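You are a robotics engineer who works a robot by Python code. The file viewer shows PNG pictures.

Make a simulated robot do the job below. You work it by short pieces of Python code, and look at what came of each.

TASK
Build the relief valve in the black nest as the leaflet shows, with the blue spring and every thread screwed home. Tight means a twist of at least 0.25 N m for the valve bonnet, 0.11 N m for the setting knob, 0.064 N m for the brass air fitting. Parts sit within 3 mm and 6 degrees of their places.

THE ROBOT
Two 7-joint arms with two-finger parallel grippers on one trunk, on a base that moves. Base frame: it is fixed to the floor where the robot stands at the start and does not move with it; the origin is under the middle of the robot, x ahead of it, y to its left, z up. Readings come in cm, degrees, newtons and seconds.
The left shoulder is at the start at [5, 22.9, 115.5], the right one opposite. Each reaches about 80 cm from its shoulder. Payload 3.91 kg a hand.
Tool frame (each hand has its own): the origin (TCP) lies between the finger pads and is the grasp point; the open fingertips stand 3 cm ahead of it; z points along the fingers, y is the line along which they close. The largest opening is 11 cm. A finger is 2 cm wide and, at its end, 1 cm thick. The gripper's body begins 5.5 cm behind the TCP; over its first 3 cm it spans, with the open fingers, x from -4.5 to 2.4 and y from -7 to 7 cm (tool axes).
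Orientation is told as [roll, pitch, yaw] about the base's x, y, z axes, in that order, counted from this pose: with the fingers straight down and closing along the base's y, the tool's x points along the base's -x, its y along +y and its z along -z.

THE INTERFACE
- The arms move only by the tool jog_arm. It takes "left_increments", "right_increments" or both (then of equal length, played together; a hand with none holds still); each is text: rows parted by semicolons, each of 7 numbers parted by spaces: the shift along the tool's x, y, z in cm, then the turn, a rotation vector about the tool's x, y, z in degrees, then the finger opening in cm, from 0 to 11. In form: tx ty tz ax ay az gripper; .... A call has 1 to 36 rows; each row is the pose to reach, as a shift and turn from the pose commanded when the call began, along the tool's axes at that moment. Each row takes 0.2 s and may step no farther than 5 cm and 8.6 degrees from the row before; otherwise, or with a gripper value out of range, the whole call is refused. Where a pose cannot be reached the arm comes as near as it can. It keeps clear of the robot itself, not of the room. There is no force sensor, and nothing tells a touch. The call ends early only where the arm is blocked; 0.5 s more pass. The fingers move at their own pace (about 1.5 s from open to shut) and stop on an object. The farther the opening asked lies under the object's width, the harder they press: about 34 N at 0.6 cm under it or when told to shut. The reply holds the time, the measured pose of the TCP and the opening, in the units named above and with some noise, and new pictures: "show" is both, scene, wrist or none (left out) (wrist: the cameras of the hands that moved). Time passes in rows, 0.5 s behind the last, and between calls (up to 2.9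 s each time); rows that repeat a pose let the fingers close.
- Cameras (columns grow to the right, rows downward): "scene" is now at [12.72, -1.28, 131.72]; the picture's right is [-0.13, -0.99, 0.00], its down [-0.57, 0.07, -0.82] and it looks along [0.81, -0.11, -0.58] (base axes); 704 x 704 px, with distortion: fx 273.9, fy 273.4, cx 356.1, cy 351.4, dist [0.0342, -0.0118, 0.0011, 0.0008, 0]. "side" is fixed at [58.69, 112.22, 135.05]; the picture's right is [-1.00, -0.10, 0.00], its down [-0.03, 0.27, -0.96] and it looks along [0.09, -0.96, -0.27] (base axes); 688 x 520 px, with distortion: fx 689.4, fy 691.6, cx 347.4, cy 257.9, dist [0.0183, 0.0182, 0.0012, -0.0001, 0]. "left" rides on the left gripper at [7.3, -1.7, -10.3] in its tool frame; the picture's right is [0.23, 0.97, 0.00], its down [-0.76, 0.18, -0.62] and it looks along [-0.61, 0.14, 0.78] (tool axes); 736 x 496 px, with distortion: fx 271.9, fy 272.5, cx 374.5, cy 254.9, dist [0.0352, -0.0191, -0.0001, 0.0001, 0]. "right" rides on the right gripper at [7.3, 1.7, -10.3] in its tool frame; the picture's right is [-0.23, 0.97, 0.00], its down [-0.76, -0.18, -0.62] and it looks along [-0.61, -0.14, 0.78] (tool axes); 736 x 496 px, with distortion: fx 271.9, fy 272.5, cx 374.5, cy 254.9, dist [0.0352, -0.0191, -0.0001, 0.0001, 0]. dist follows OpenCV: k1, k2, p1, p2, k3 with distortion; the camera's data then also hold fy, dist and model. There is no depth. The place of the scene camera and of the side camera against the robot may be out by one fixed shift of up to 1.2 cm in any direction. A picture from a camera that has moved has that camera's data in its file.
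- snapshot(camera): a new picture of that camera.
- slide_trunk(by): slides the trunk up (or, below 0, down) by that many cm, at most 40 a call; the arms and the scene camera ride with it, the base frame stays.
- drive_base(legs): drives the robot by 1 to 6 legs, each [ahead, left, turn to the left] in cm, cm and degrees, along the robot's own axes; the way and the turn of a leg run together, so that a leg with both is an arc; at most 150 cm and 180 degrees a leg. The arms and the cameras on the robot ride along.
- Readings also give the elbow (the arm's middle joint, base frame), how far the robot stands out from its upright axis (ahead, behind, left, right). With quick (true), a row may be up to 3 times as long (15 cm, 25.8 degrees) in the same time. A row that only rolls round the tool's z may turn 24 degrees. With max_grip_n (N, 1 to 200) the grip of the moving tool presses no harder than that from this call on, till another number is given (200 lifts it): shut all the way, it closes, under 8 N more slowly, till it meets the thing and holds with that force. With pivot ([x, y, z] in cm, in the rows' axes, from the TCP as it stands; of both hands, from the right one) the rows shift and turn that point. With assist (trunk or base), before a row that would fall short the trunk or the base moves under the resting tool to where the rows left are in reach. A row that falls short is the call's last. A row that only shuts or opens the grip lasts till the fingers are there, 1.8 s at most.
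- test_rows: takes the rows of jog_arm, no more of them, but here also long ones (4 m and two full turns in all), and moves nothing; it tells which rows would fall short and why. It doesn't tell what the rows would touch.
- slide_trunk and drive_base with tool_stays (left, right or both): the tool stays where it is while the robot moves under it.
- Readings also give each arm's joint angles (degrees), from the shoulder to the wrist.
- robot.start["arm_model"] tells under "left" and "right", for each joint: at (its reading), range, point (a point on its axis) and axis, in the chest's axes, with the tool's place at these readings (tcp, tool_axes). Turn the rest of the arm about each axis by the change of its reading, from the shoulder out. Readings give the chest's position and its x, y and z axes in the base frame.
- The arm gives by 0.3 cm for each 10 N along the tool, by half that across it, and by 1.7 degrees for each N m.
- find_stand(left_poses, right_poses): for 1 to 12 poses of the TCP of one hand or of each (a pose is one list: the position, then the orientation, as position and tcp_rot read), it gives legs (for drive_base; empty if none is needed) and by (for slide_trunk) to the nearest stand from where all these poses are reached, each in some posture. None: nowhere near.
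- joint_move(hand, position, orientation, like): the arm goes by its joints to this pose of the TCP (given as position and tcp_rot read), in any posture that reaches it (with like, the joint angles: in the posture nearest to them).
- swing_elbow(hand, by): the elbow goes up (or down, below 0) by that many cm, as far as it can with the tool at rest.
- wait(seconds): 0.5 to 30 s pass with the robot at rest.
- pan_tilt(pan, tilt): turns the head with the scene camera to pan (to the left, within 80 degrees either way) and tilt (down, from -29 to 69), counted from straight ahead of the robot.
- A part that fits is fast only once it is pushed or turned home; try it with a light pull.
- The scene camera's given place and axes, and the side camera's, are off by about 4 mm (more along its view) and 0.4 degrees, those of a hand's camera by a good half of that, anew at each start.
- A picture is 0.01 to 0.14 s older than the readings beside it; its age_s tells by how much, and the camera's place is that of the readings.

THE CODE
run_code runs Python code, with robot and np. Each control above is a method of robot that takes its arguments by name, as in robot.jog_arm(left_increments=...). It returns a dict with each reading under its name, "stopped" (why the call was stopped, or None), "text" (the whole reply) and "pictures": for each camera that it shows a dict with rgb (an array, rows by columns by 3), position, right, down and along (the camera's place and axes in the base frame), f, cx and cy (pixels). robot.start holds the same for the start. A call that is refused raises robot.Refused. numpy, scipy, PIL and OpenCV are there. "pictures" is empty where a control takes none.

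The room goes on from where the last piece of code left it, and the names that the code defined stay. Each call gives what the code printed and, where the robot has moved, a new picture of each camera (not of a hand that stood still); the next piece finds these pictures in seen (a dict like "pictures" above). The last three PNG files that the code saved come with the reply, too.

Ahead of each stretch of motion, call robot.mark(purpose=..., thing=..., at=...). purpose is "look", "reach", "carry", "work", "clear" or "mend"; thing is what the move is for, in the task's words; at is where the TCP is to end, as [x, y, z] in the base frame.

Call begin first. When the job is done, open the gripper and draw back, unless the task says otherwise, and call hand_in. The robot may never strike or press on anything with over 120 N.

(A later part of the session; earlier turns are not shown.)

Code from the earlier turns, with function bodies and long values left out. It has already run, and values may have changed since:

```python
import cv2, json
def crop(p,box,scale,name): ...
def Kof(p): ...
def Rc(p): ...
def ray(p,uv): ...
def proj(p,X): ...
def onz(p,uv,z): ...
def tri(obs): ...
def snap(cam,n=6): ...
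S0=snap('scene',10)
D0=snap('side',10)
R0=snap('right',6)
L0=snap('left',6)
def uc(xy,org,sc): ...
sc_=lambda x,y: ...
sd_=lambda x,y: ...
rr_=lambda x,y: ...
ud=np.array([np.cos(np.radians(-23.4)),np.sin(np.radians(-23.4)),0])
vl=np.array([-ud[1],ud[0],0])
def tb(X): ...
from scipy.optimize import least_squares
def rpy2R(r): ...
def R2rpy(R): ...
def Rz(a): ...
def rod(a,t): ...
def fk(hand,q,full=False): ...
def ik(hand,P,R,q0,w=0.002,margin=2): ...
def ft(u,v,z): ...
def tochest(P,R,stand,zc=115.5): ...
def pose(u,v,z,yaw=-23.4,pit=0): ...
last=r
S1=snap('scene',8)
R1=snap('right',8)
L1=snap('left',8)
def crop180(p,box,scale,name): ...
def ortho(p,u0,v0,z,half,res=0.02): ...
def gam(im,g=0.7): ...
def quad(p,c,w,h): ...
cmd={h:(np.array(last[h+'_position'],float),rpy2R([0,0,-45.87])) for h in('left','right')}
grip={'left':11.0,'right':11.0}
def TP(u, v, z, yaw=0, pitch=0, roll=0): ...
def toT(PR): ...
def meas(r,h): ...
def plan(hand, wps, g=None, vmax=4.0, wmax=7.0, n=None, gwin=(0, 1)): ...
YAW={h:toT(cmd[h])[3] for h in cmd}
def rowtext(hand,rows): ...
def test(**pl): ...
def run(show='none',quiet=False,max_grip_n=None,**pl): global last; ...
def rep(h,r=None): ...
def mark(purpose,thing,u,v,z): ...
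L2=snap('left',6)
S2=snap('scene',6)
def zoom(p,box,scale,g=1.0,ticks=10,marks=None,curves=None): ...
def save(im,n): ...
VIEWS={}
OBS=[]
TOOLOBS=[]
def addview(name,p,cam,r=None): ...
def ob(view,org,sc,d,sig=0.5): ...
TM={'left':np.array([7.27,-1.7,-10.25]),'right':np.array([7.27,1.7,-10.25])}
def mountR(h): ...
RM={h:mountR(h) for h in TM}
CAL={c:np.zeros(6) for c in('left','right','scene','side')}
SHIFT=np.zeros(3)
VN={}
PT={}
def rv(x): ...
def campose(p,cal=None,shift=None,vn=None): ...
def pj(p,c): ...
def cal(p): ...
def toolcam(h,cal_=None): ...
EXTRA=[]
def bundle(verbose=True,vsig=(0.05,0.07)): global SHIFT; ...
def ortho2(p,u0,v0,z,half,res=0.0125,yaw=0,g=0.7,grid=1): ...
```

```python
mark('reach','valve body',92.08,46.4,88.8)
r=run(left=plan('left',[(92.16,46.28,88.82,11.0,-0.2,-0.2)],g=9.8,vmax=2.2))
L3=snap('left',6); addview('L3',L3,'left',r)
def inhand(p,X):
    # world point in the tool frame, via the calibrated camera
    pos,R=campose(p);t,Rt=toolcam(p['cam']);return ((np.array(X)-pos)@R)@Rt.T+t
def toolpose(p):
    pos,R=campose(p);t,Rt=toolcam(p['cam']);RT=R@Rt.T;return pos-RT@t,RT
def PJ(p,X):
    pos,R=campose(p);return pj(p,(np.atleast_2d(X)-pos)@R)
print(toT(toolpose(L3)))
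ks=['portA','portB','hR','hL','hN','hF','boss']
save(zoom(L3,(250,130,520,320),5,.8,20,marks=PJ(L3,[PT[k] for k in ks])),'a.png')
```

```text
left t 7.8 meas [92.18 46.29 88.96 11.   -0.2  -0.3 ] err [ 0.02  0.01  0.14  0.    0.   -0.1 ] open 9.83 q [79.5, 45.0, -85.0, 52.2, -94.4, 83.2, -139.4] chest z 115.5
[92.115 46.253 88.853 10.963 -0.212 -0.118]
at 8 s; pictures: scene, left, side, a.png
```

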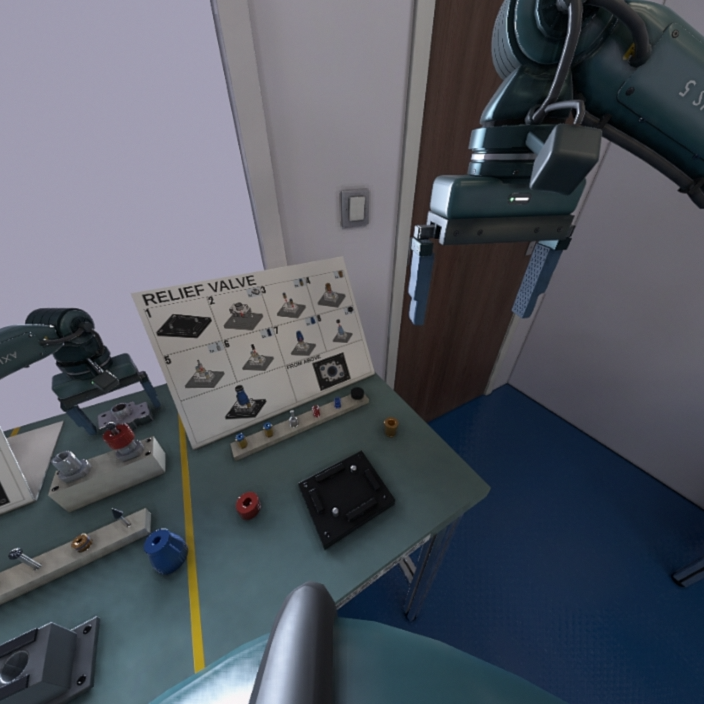

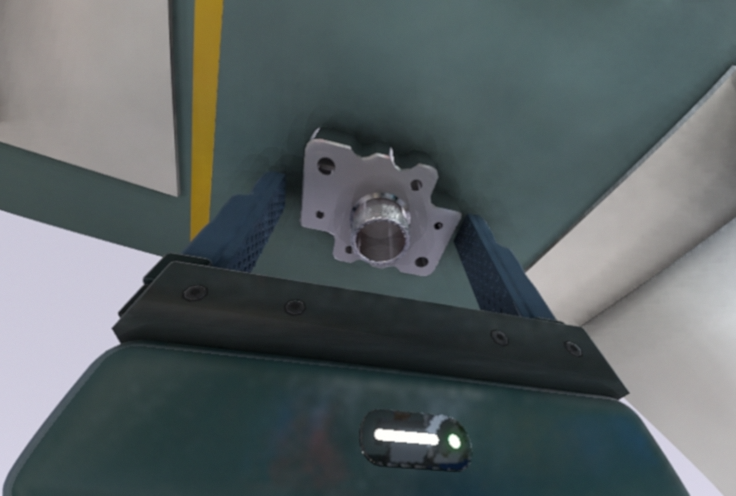

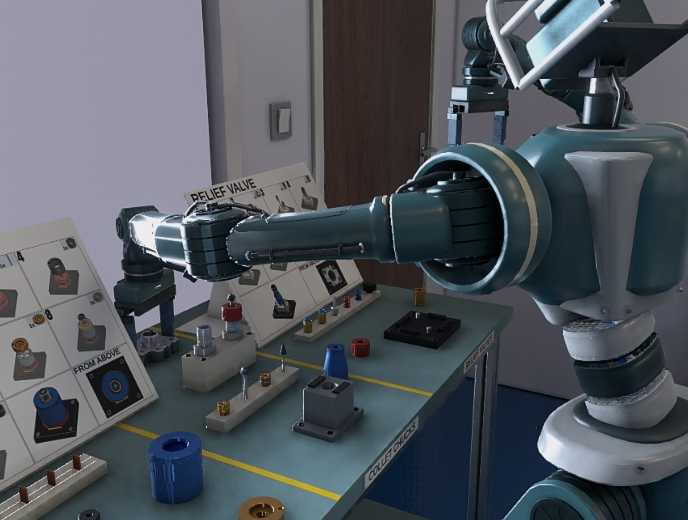

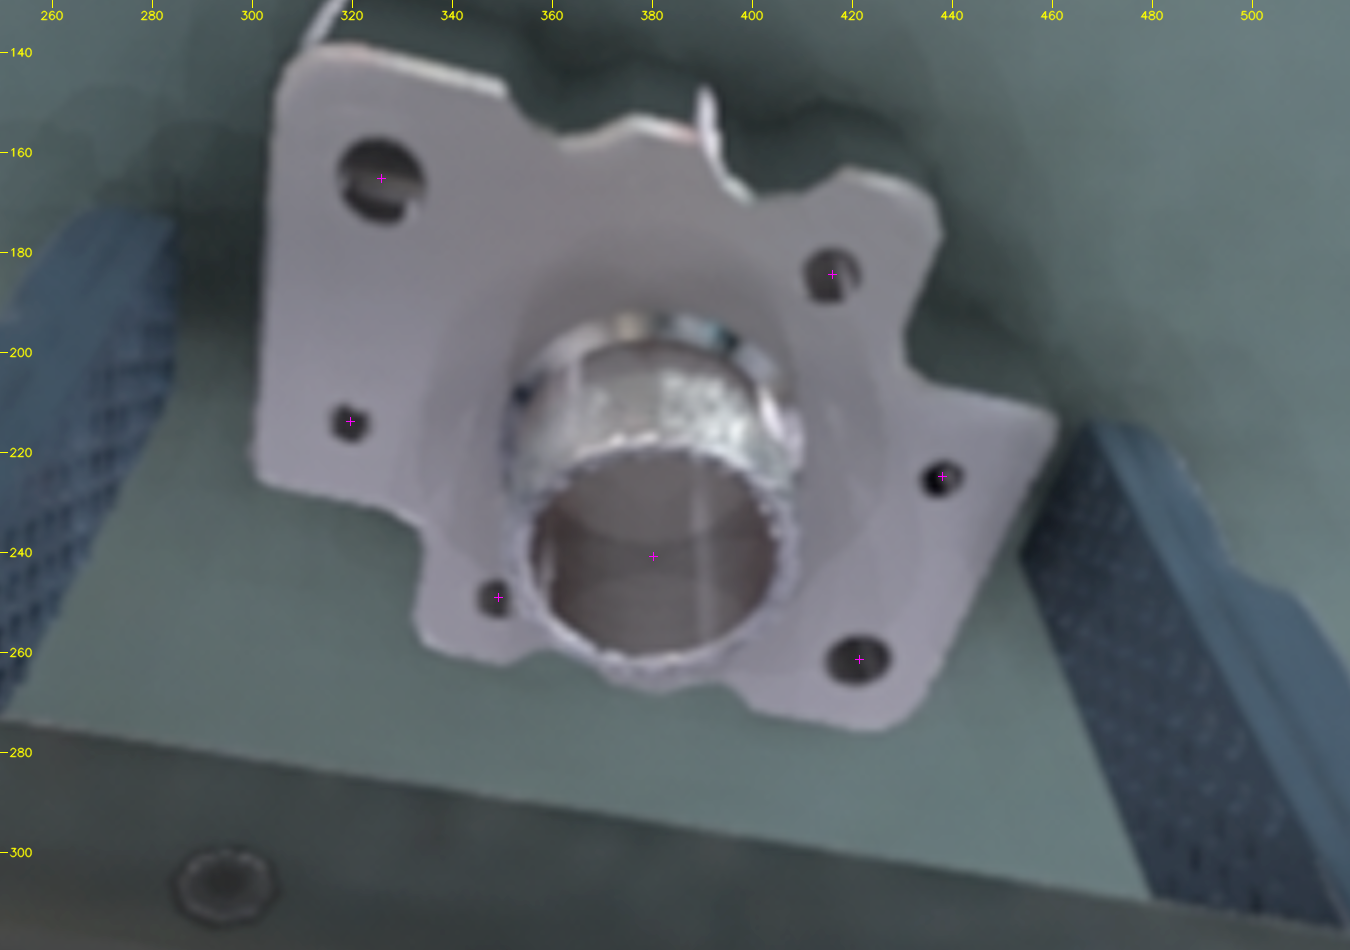

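```python
def gripto(hand,g,show='none',**kw):
    P,R=cmd[hand];return run(show=show,**{hand:dict(rows=[(P,R,g)],yaw=YAW[hand])},**kw)
ob('L3',(250,130),5,{'portA':(381,181),'portB':(858,660),'hR':(350,423),'hL':(941,479),'hN':(832,275),'hF':(497,599),'boss':(654,553)},0.3)
r=gripto('left',7.3)
L4=snap('left',4); addview('L4',L4,'left',r)
assert 7.7<r['left_opening']<8.4
pl=plan('left',[(92.0,46.3,94,11,0,0),(89.5,46.2,103,10,0,0),(78,44,104.5,7,0,0),(62,24,101,2,0,0),(55.6,14.6,95,0.6,0,0),(55.22,14.0,92.1,0.6,0,0)],vmax=3.6)
print(len(pl['rows'])); t=test(left=pl)
assert 'every row' in t['text']
mark('carry','valve body',55.2,14.05,90.0)
r=run(left=pl)
L5=snap('left',6); addview('L5',L5,'left',r); print(toT(toolpose(L5)))
save(zoom(L5,(230,60,530,300),4.5,.55,20),'a.png')
save(zoom(L4,(250,130,520,320),5,.8,20,marks=PJ(L4,[PT[k] for k in ks])),'b.png')
```

```text
left t 8.5 meas [92.18 46.31 88.96 11.   -0.2  -0.2 ] err [0.02 0.03 0.14 0.   0.   0.  ] open 8.18 q [79.5, 44.9, -85.0, 52.1, -94.4, 83.3, -139.4] chest z 115.5
24
every row is in reach
left t 13.7 meas [55.18 13.99 92.09  0.5   0.1   0.  ] err [-0.04 -0.01 -0.01 -0.1   0.1   0.  ] open 8.18 q [85.1, 12.7, -93.1, 105.2, -95.6, 87.1, -64.3] chest z 115.56
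[55.025 13.948 91.955  0.549  0.097 -0.076]
at 14 s; pictures: scene, left, side, a.png, b.png
```

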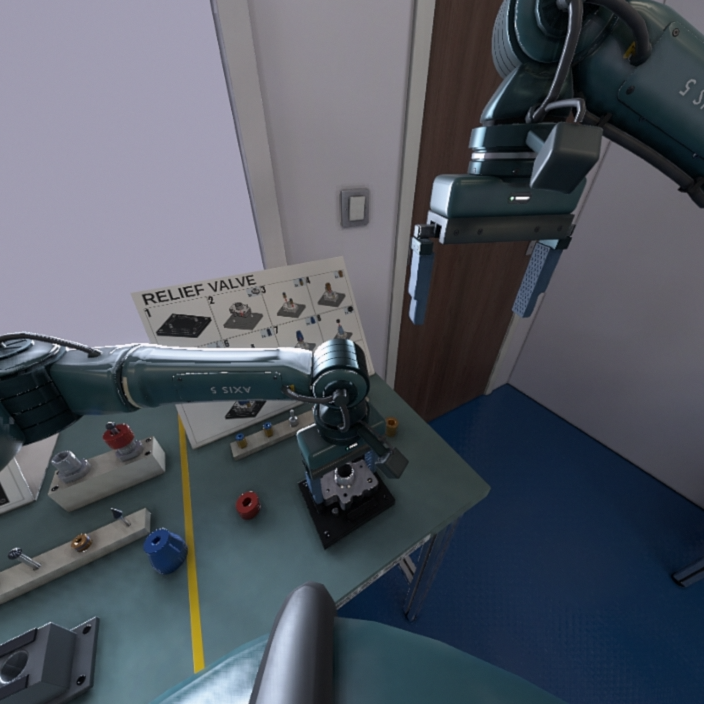

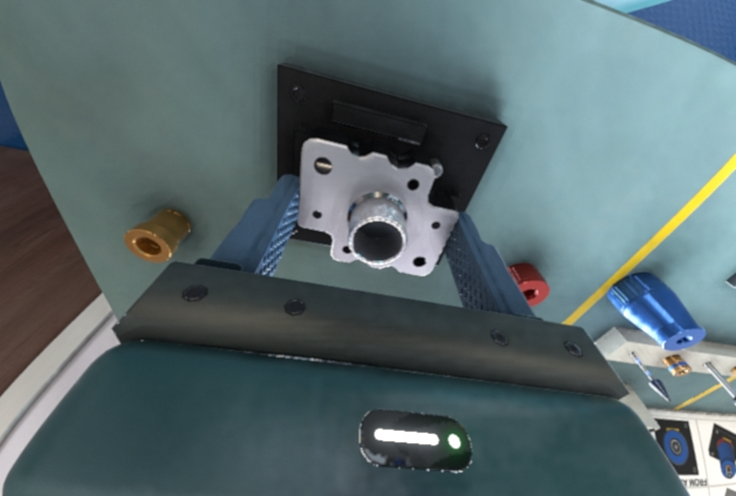

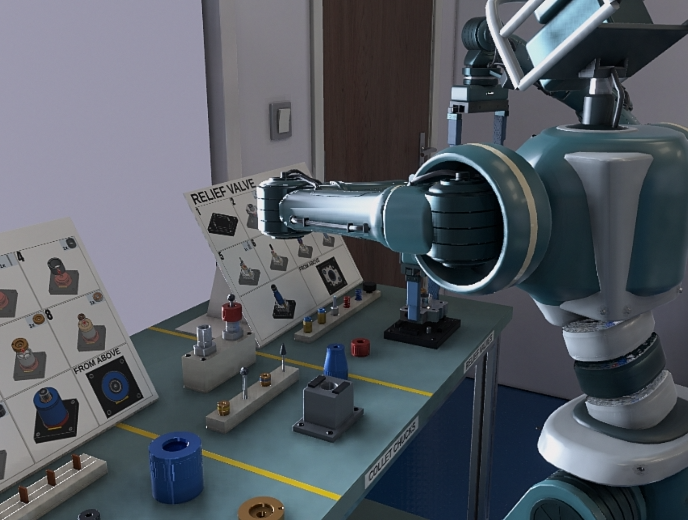

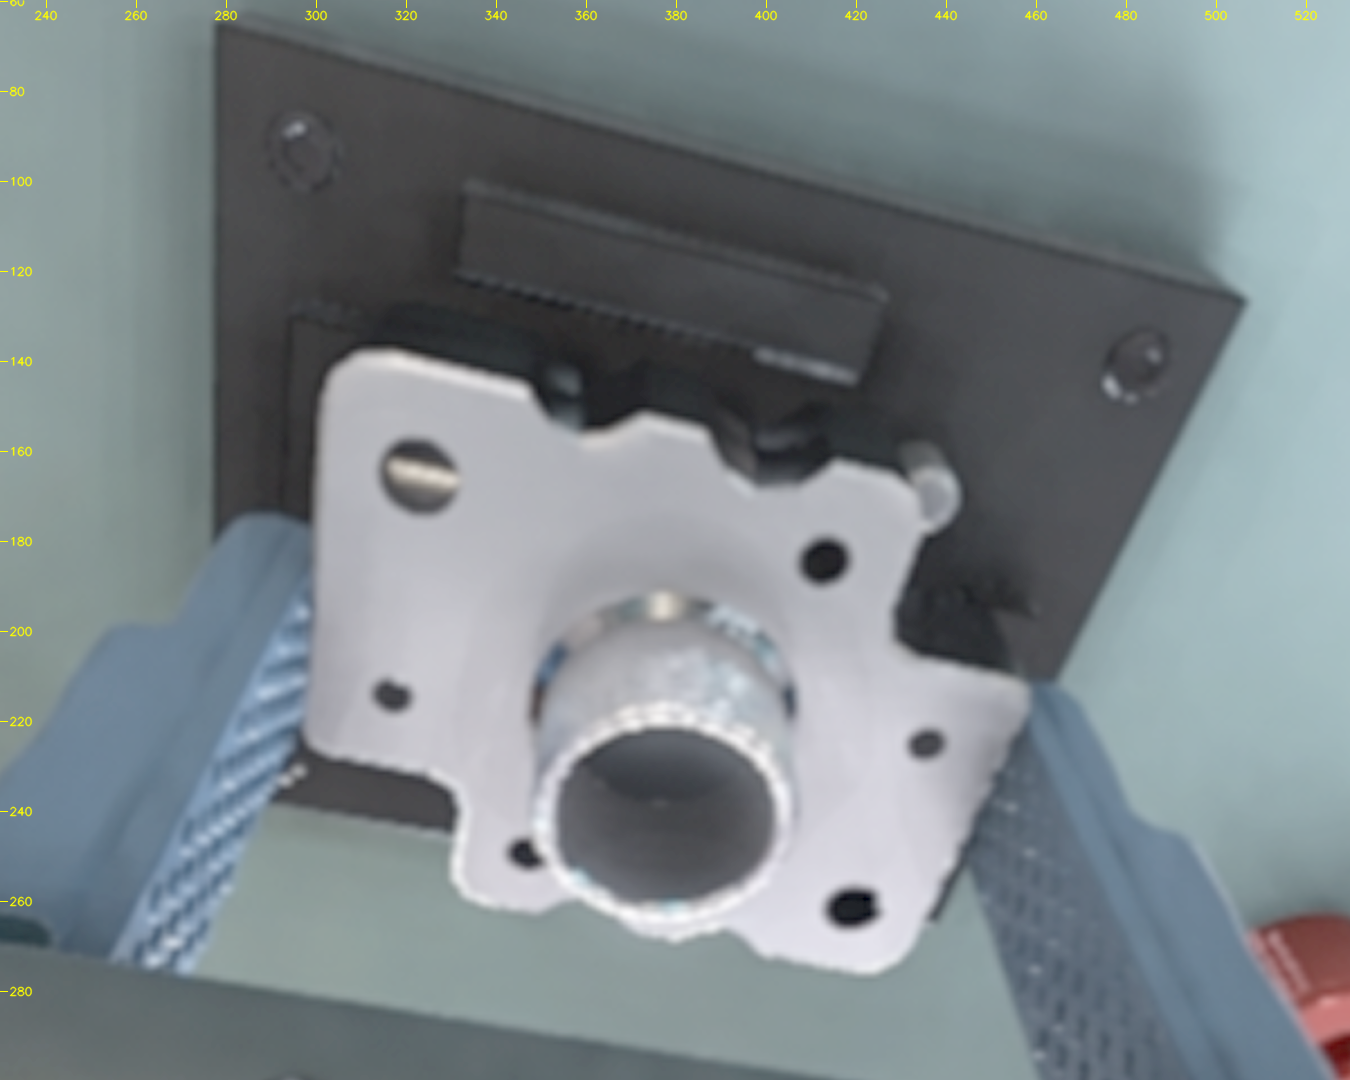

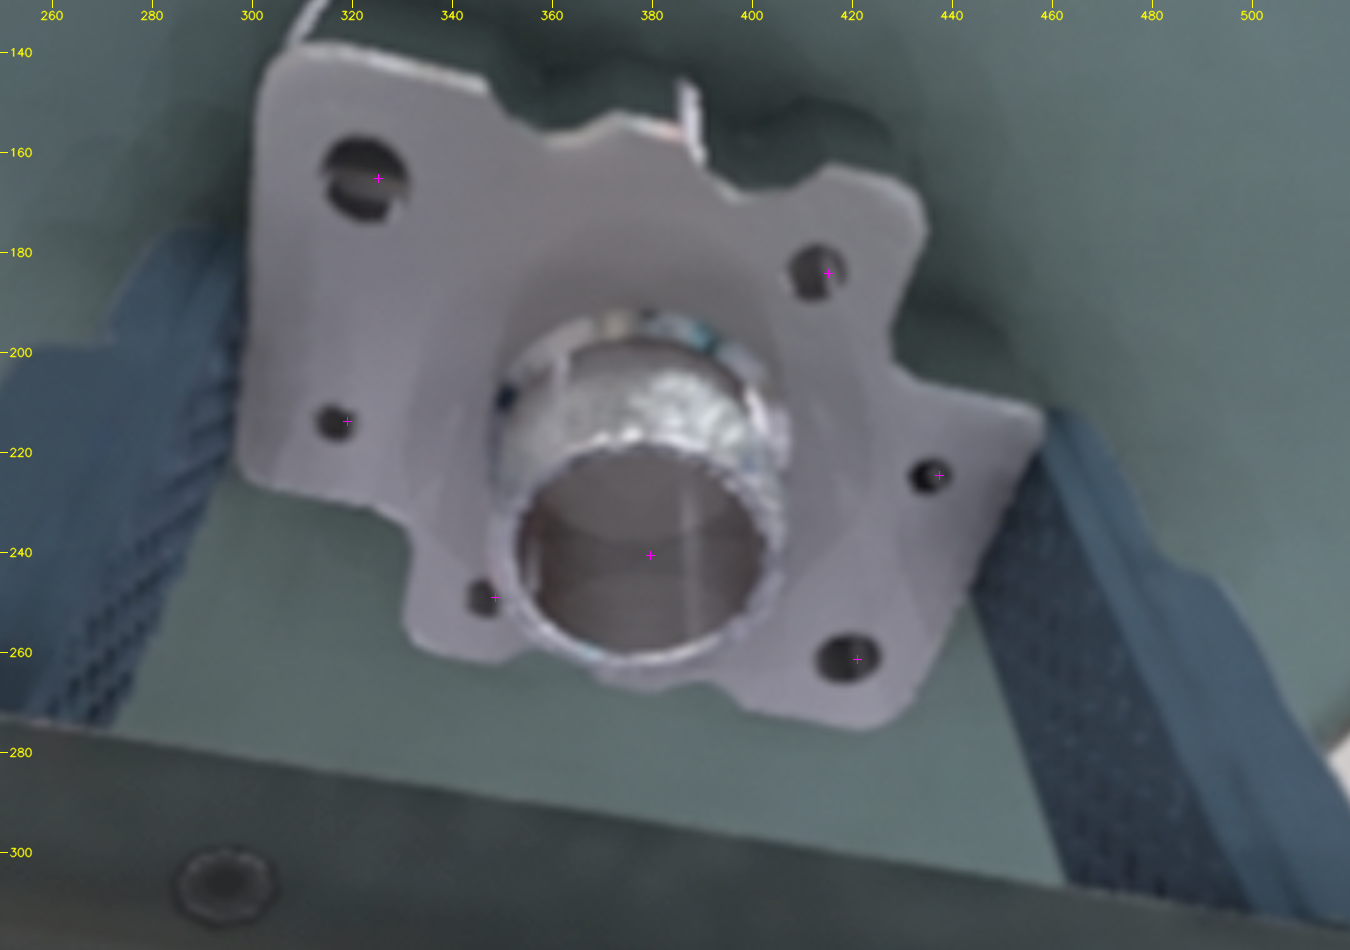

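```python
R2=snap('right',6); S3=snap('scene',6)
ob('L5',(230,60),4.5,{'nNR':(218,27),'nNL':(1246,303),'pinN':(936,497)},0.5)
OBS.append(('L5','seat',np.array([147.5,245]),0.8));OBS.append(('L5','bonnet',np.array([684,340.5]),1.0))
ob('S1',(90,380),4.5,{'nNL':(1054,752)},1.0); ob('D',(110,270),4,{'nNL':(1307,288)},0.7)
EXTRA.append(lambda P,C:np.r_[(P['nFL'][2]-P['nNL'][2])/.01,(P['nFL']+P['nNR']-P['nFR']-P['nNL'])[:2]/.02,(P['nFL']+P['nNR']-P['pinN']-P['pinF'])[:2]/.04])
bundle()
hb={'portA':(420,476),'portB':(852,907),'hR':(392,695),'hL':(926,744),'hN':(824,560)}
def fit_rigid(p,X,uv,x0=None,w=None):
    # pose of a rigid point set (centred), tool frame
    t,Rt=toolcam(p['cam'])
    def f(x):
        Y=X@rv(x[3:]).T+x[:3];r=(pj(p,(Y-t)@Rt)-uv).ravel()/.3
        return r if w is None else np.r_[r,(x-x0)/w]
    s=least_squares(f,np.zeros(6) if x0 is None else x0);return s.x,s.fun
bc=(PT['portA']+PT['portB'])/2
Rb=TP(0,0,0,10.85)[1]
Xb=np.array([Rb.T@(PT[k]-bc) for k in hb]); print(Xb)
x0=np.r_[inhand(L3,bc),0,0,0]; print('L3 body in tool',x0)
xb,e=fit_rigid(L5,Xb,np.array([uc(x,(230,60),4.5) for x in hb.values()]),x0,np.array([.2,.2,.05,.3,.5,.5]));print(xb,e)
Pt,Rt=toolpose(L5); print('body now',toT((Pt+Rt@xb[:3],Rt@rv(xb[3:]))), 'tool',toT((Pt,Rt)))
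nc=(PT['nFL']+PT['nNR']+PT['nFR']+PT['nNL'])/4; print('nest',tb(nc))
save(ortho2(L5,*tb(nc)[:2],tb(nc)[2]+.6,6.5,0.0125,0.6,0.45),'a.png')
save(ortho2(R2|{'cam':'right'},*tb(nc)[:2],tb(nc)[2]+.6,8,0.02,0.6,0.45),'b.png')
```

```text
cost 109.79242219777191 n 176
left [-0.139  0.042 -0.012  0.004  0.106  0.022] +- [0.046 0.052 0.085 0.109 0.09  0.084]
right [ 0.176 -0.182 -0.224  0.015  0.027  0.129] +- [0.066 0.067 0.116 0.106 0.098 0.104]
scene [-0.293  0.194 -0.076 -0.16  -0.318  0.043] +- [0.186 0.222 0.222 0.148 0.123 0.108]
side [-0.067  0.005  0.068 -0.22   0.028  0.086] +- [0.217 0.227 0.263 0.145 0.121 0.15 ]
shift [-0.308 -0.121 -1.127] [0.167 0.169 0.287]
S0 [-0.017  0.007 -0.001  0.007  0.013  0.015]
S1 [ 0.012 -0.007 -0.004  0.004 -0.008  0.   ]
D [ 0.003 -0.001 -0.     0.016 -0.004 -0.004]
R0 [-0.009  0.016  0.006  0.019  0.003  0.014]
L0 [-0.032 -0.008  0.    -0.015  0.034 -0.021]
R1 [ 0.002  0.003 -0.006 -0.005 -0.007 -0.033]
L1 [ 0.019 -0.003 -0.     0.011 -0.038  0.038]
L2 [-0.004 -0.011 -0.015 -0.02  -0.001 -0.001]
L3 [-0.013  0.008 -0.01   0.007  0.011  0.006]
L4 [ 0. -0. -0. -0.  0. -0.]
L5 [ 0.04  -0.003  0.031  0.016 -0.023 -0.002]
airBR [79.419 57.858 85.092] +- [0.085 0.113 0.148]
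bonnet [59.717 38.799 90.169] +- [0.076 0.063 0.114]
boss [92.075 46.414 88.64 ] +- [0.081 0.053 0.125]
fit1 [72.561 26.712 88.431] +- [0.091 0.064 0.12 ]
fit2 [72.596 21.699 88.431] +- [0.088 0.067 0.12 ]
hF [94.569 45.634 86.794] +- [0.09  0.055 0.132]
hL [91.118 49.375 86.794] +- [0.083 0.059 0.132]
hN [89.595 47.176 86.794] +- [0.073 0.055 0.133]
hR [93.048 43.433 86.794] +- [0.08  0.057 0.132]
knob [72.563  1.746 87.69 ] +- [0.127 0.109 0.178]
leafBL [77.165 35.146 85.104] +- [0.112 0.07  0.142]
leafI [77.512 34.312 85.751] +- [0.164 0.07  0.202]
nFL [60.228 20.326 85.938] +- [0.073 0.06  0.113]
nFR [60.373  7.913 85.94 ] +- [0.068 0.063 0.113]
nNL [49.978 20.174 85.936] +- [0.066 0.061 0.113]
nNR [50.119  7.775 85.938] +- [0.062 0.055 0.113]
nut [60.861 28.169 86.876] +- [0.074 0.059 0.124]
pinF [57.518 11.191 87.087] +- [0.065 0.056 0.108]
pinN [52.808 16.936 87.089] +- [0.063 0.051 0.108]
poppet [72.692 16.702 89.528] +- [0.094 0.076 0.135]
portA [90.488 42.955 86.794] +- [0.07  0.055 0.132]
portB [93.674 49.858 86.794] +- [0.094 0.058 0.132]
seat [61.834  0.257 87.771] +- [0.07  0.079 0.125]
yel [44.111 36.427 84.661] +- [0.124 0.128 0.153]
[('S1', 'nNL', array([-0.4, -1.4])), ('R1', 'nFL', array([-0.6, -1.2])), ('L1', 'nFL', array([-1.8,  1. ])), ('L1', 'airBR', array([ 1.9, -0.1])), ('L5', 'pinN', array([-1.1,  0.4])), ('left', '[ 1.  -5.5  3. ]', array([ 0. , -1.3])), ('left', '[1.  5.5 3. ]', array([-0.2, -1. ])), ('left', '[-1.   5.5  3. ]', array([-1. ,  1.6]))]
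[[ 2.214 -3.09   0.   ]
 [-2.214  3.09  -0.   ]
 [-0.39  -3.102  0.   ]
 [ 0.387  3.097  0.   ]
 [ 2.297  1.224  0.   ]]
L3 body in tool [-0.005  0.155  2.048  0.     0.     0.   ]
[-0.023  0.016  2.057  0.015 -0.013  0.044] [-0.725  0.04   0.164  0.508  0.56  -0.21  -0.698 -0.546  0.787  0.27  -0.087 -0.695  0.179  0.051 -0.026  0.088]
body now [55.085 13.979 89.932  0.503  0.069 -0.067] tool [55.065 13.965 91.989  0.547  0.082 -0.052]
nest [55.175 14.047 85.938]
at 14 s; pictures: a.png, b.png
```

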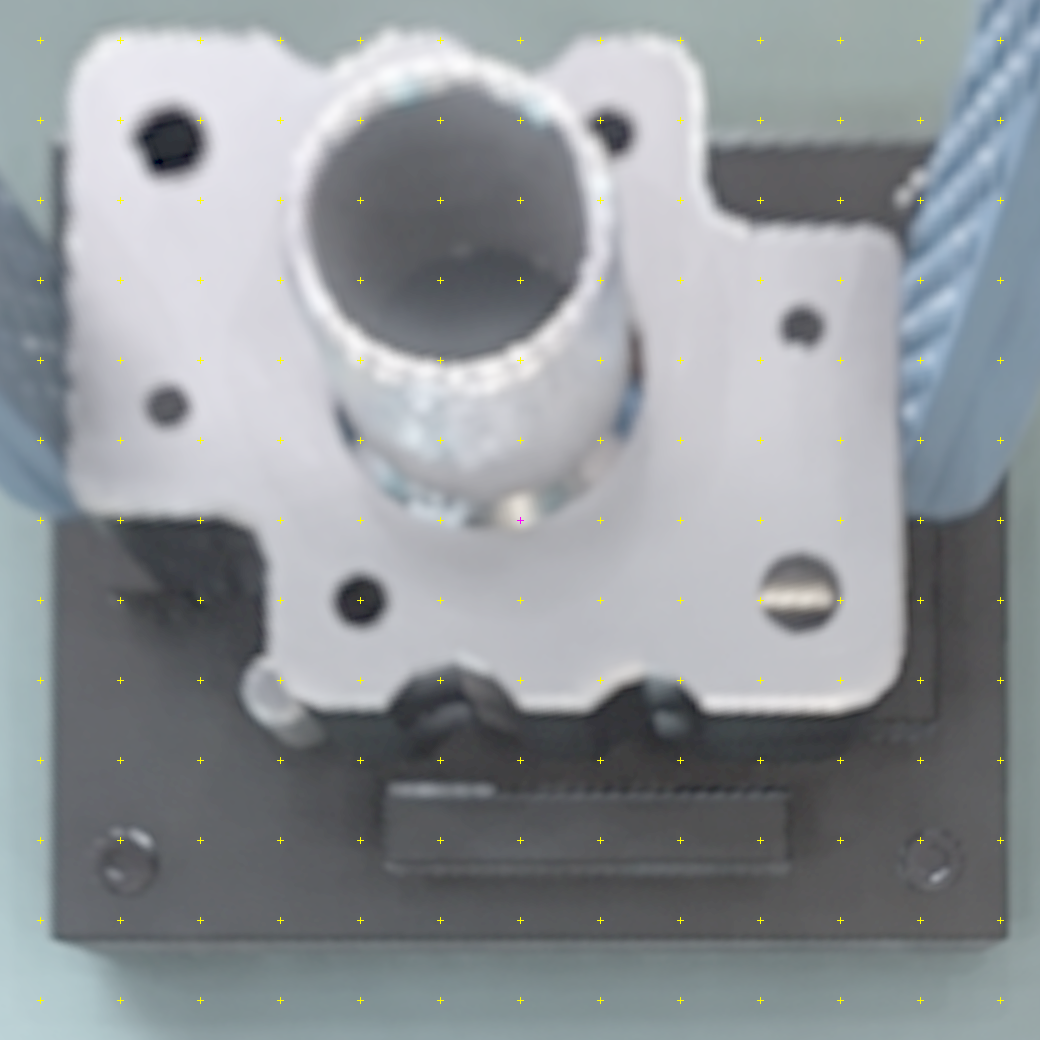

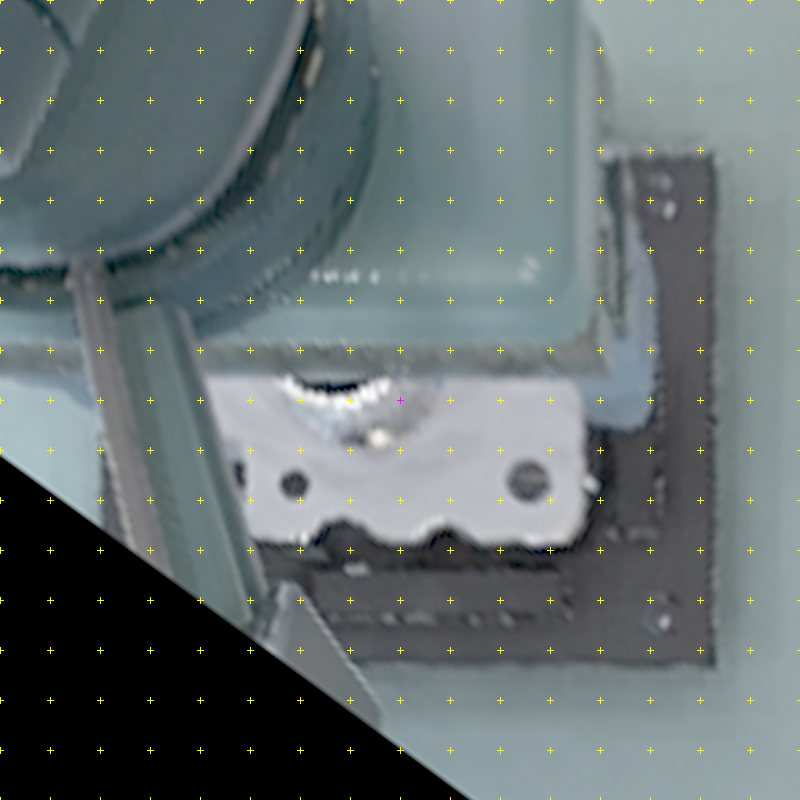

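```python
mark('carry','valve body',55.2,14.05,90.05)
r=run(left=plan('left',[(55.31,14.07,91.2,0.8,0,0),(55.31,14.07,90.07,0.8,0,0)],n=6))
L6=snap('left',6); addview('L6',L6,'left',r); print(toT(toolpose(L6)))
save(zoom(L6,(230,60,530,300),4.5,.55,20,marks=[uc(x,(230,60),4.5) for x in hb.values()]+list(PJ(L6,[PT[k] for k in('nNR','nNL','pinN')]))),'a.png')
D2=snap('side',6); save(zoom(D2,(370,280,480,360),10,.55,20),'b.png')
```

```text
left t 15.2 meas [55.23 14.1  90.23  0.9   0.1  -0.1 ] err [-0.08  0.03  0.16  0.1   0.1  -0.1 ] open 8.18 q [83.4, 12.8, -94.7, 104.7, -97.8, 85.5, -64.2] chest z 115.57
[55.147 14.062 90.237  0.868  0.064 -0.151]
at 15 s; pictures: scene, left, side, a.png, b.png
```

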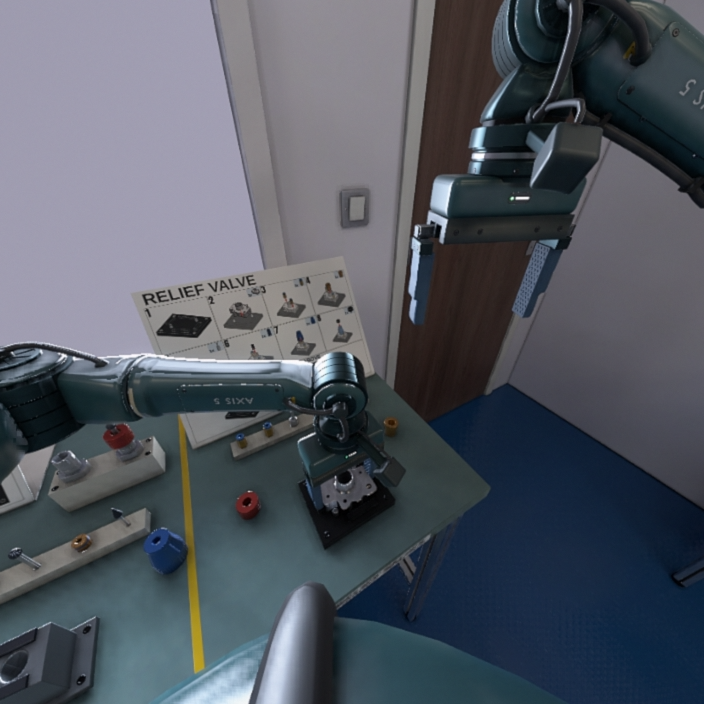

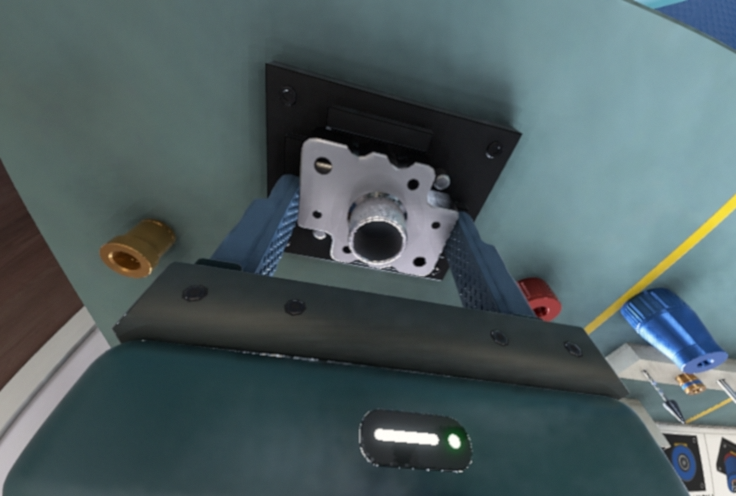

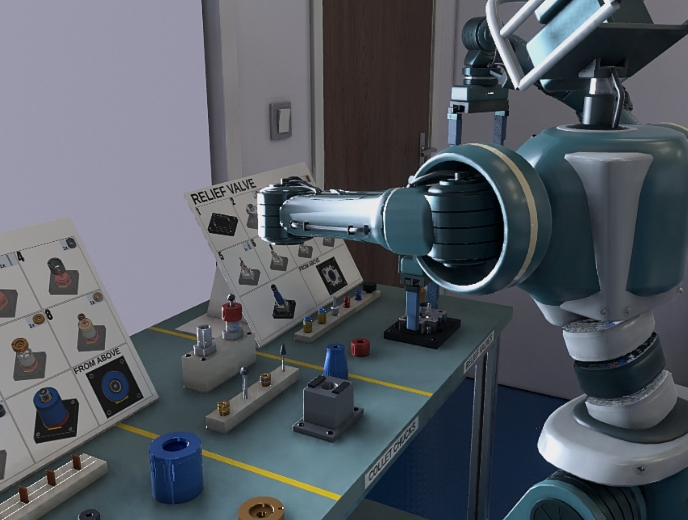

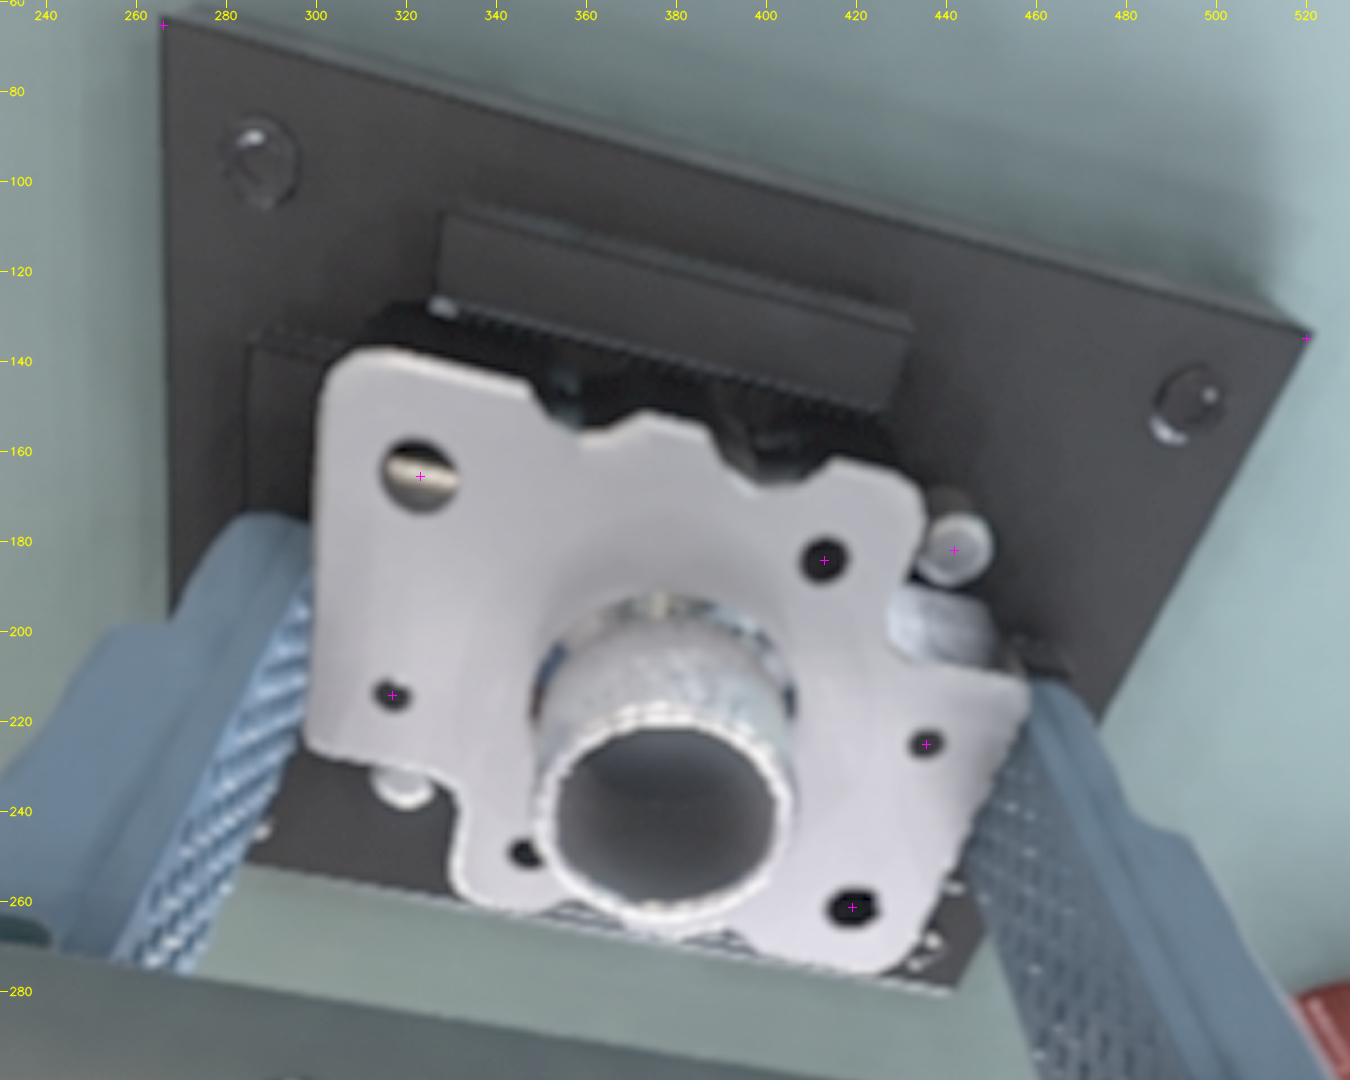

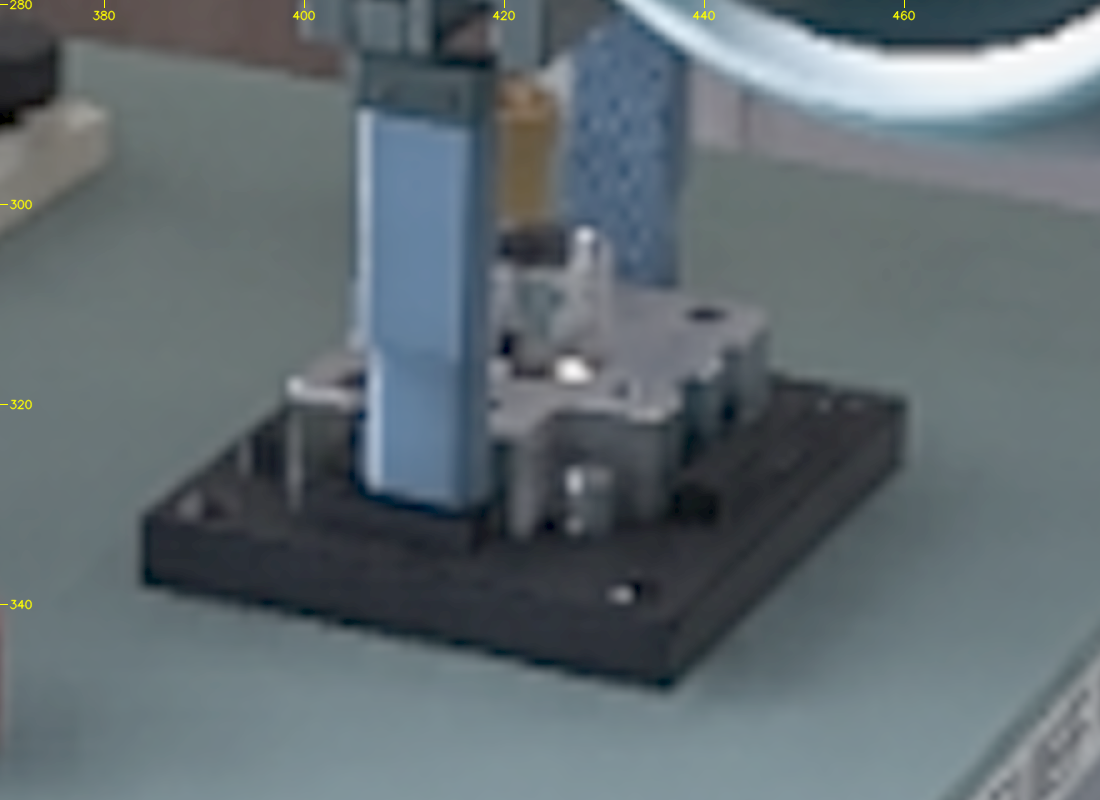

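```python
ob('L6',(230,60),4.5,{'nNR':(163,21),'nNL':(1312,338),'pinN':(955,549)},0.4)
OBS.append(('L6','nFL',np.array(uc((955,992),(230,60),4.5)),0.6))
bundle(False)
Pt,Rt=toolpose(L6); print('body now',toT((Pt+Rt@xb[:3],Rt@rv(xb[3:]))),'nest',tb((PT['nFL']+PT['nNR'])/2),'table',tb(PT['yel']),'was',tb(PT['portA']))
def cat(hand,*makers):
    # chain plans into one call
    sv=(cmd[hand],grip[hand],YAW[hand]);rows=[]
    for m in makers:
        p=m();rows+=p['rows'];cmd[hand]=rows[-1][:2];grip[hand]=rows[-1][2];YAW[hand]=p['yaw']
    y=YAW[hand];cmd[hand],grip[hand],YAW[hand]=sv
    return dict(rows=rows,yaw=y)
def hold(hand,g=None,n=1): return dict(rows=[(*cmd[hand],grip[hand] if g is None else g)]*n,yaw=YAW[hand])
pl=cat('left',lambda:hold('left',9.4),lambda:plan('left',[(55.3,14.1,94,0.8),(55.6,20,98,-8),(56.8,38,98,-32),(57,43,97,-36)],g=6.0,gwin=(0.45,1),vmax=3.5))
t=test(left=pl); assert 'every row' in t['text']
mark('clear','valve body',57,43,97)
r=run(left=pl)
L7=snap('left',8); addview('L7',L7,'left',r); R3=snap('right',8); addview('R3',R3,'right',r); S4=snap('scene',6)
save(zoom(L7,(0,130,200,320),6,.7,20),'a.png')
save(zoom(R3,(400,0,660,200),5,.7,20),'b.png')
save(np.vstack([np.hstack([zoom(p,(c[0]-16,c[1]-16,c[0]+16,c[1]+16),11,.7,0) for p in(R3,L1,S4|{'cam':'scene'},D0) for c in PJ(p,PT[k]-[0,0,1]).round()]) for k in('fit1','fit2')]),'c.png')
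```

```text
body now [55.181 14.068 88.157  0.839  0.05  -0.178] nest [55.164 14.048 85.978] table [44.103 36.411 84.683] was [90.486 42.951 86.801]
left hand would fall short: row 13, 14 (row 13: joint 4 at its end (1 is at the shoulder); short by 1.7 cm and 1.0 degrees; the last pose is in reach with the trunk moved by -10.0 cm; with assist the robot looks for a place from which the rows are in reach)
Traceback (most recent call last):
  File "code20", line 15, in <module>
    t=test(left=pl); assert 'every row' in t['text']
                            ^^^^^^^^^^^^^^^^^^^^^^^^
AssertionError
at 15 s; pictures: scene, side
```

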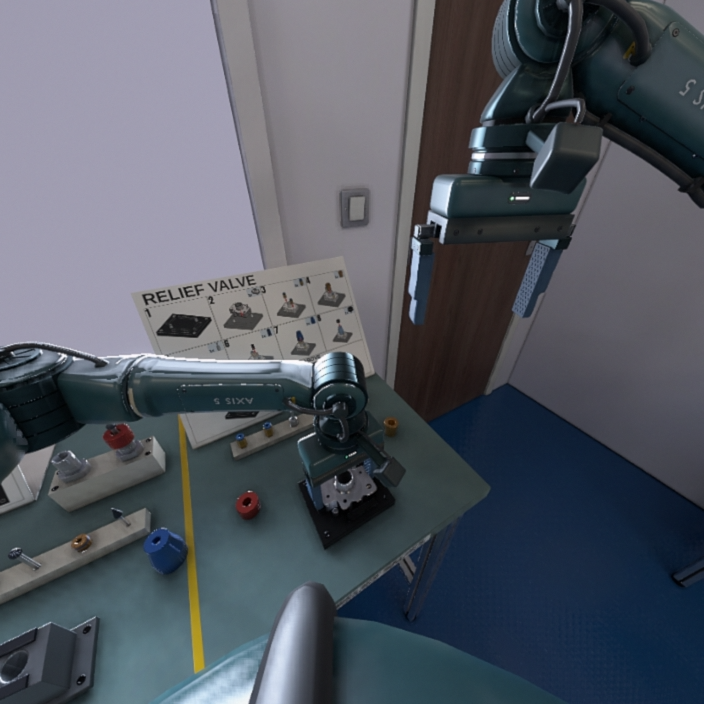

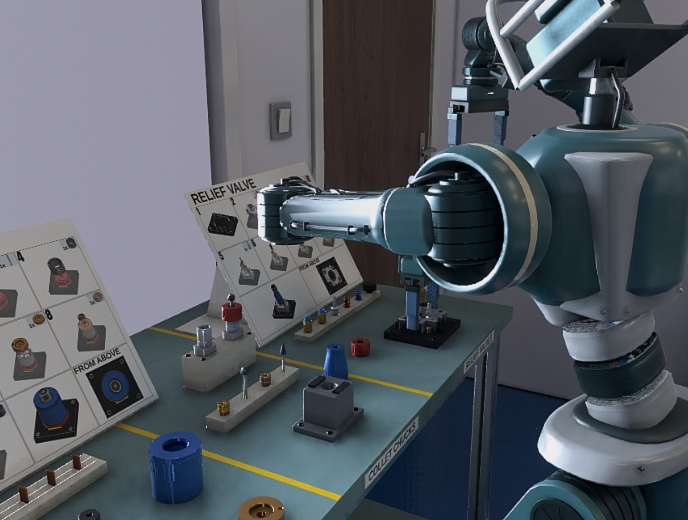

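```python
a=PJ(D0,[PT['nNL'],PT['nNL']-[0,0,1]]); print('px per cm',a[1]-a[0],a[0])
col=D0['rgbf'][:, :, :].mean(2)
print(np.round(col[338:352,435:438].T))
print(np.round(col[326:342,385:387].T), PJ(D0,[PT['nFL'],PT['nFL']-[0,0,1.36]]))
print('rise',toolpose(L6)[0][2]-toolpose(L3)[0][2])
pl=cat('left',lambda:hold('left',9.4),lambda:plan('left',[(55.3,14.1,94,0.8),(56,20,98,-8),(59.5,38,98,-34),(60.5,43.5,97,-40)],g=6.0,gwin=(0.45,1),vmax=3.5))
t=test(left=pl)
```

```text
px per cm [-0.193  5.282] [436.226 341.887]
[[20. 13. 21. 25. 14. 13. 13. 12. 14. 11. 12. 55. 81. 83.]
 [25. 24. 27. 27. 13. 13. 12. 11. 13. 10.  7. 47. 80. 83.]
 [24. 26. 26. 21. 11. 14. 18. 17. 16. 11. 22. 60. 80. 83.]]
[[61. 60. 62. 64. 37. 16. 11. 12. 11. 11. 11.  7. 10. 58. 61. 63.]
 [61. 63. 65. 48. 21. 20. 13. 11. 12. 12. 12.  8. 10. 50. 60. 61.]] [[383.386 331.34 ]
 [383.288 338.28 ]]
rise 1.3697367161335734
every row is in reach
at 15 s; pictures: scene, side
```

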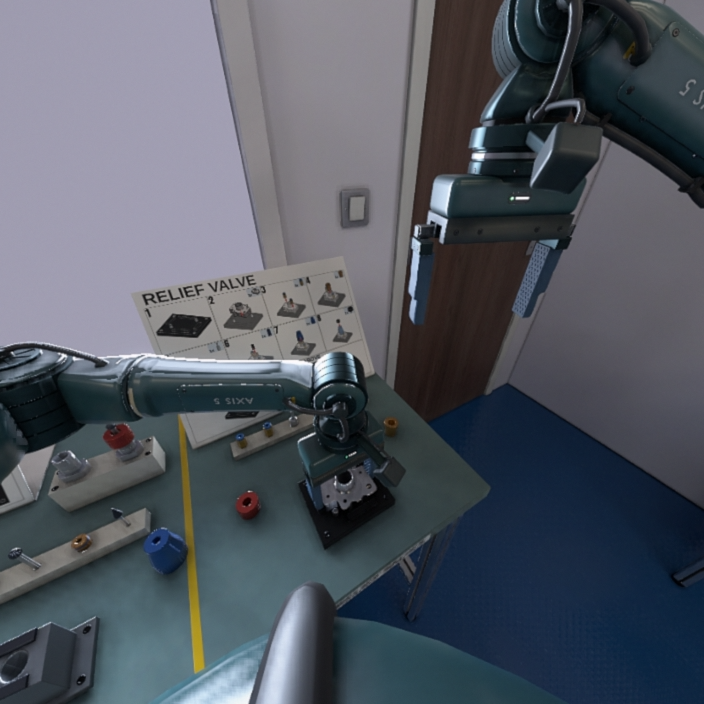

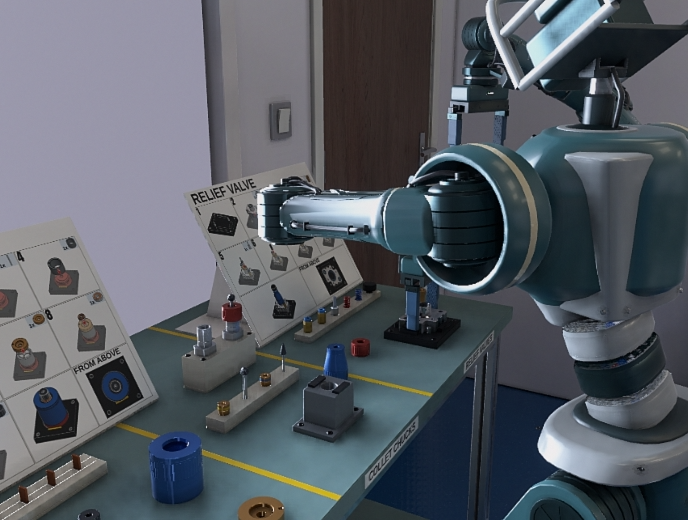

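```python
mark('clear','valve body',60.5,43.5,97)
r=run(left=pl)
L7=snap('left',8); addview('L7',L7,'left',r); R3=snap('right',8); addview('R3',R3,'right',r); S4=snap('scene',6); S4['cam']='scene'
save(zoom(L7,(0,130,200,320),6,.7,20),'a.png')
save(zoom(R3,(400,0,660,200),5,.7,20),'b.png')
save(np.vstack([np.hstack([zoom(p,(c[0]-16,c[1]-16,c[0]+16,c[1]+16),11,.7,0) for p in(R3,L1,S4,D0) for c in PJ(p,PT[k]-[0,0,1]).round()]) for k in('fit1','fit2')]),'c.png')
```

```text
left t 18.7 meas [ 60.42  43.69  97.02 -39.9    0.    -0.1 ] err [-0.08  0.19  0.02  0.1   0.   -0.1 ] open 6.01 q [85.0, 77.1, -84.7, 139.3, -90.4, 90.9, -135.4] chest z 116.12
at 19 s; pictures: scene, left, side, a.png, b.png, c.png
```

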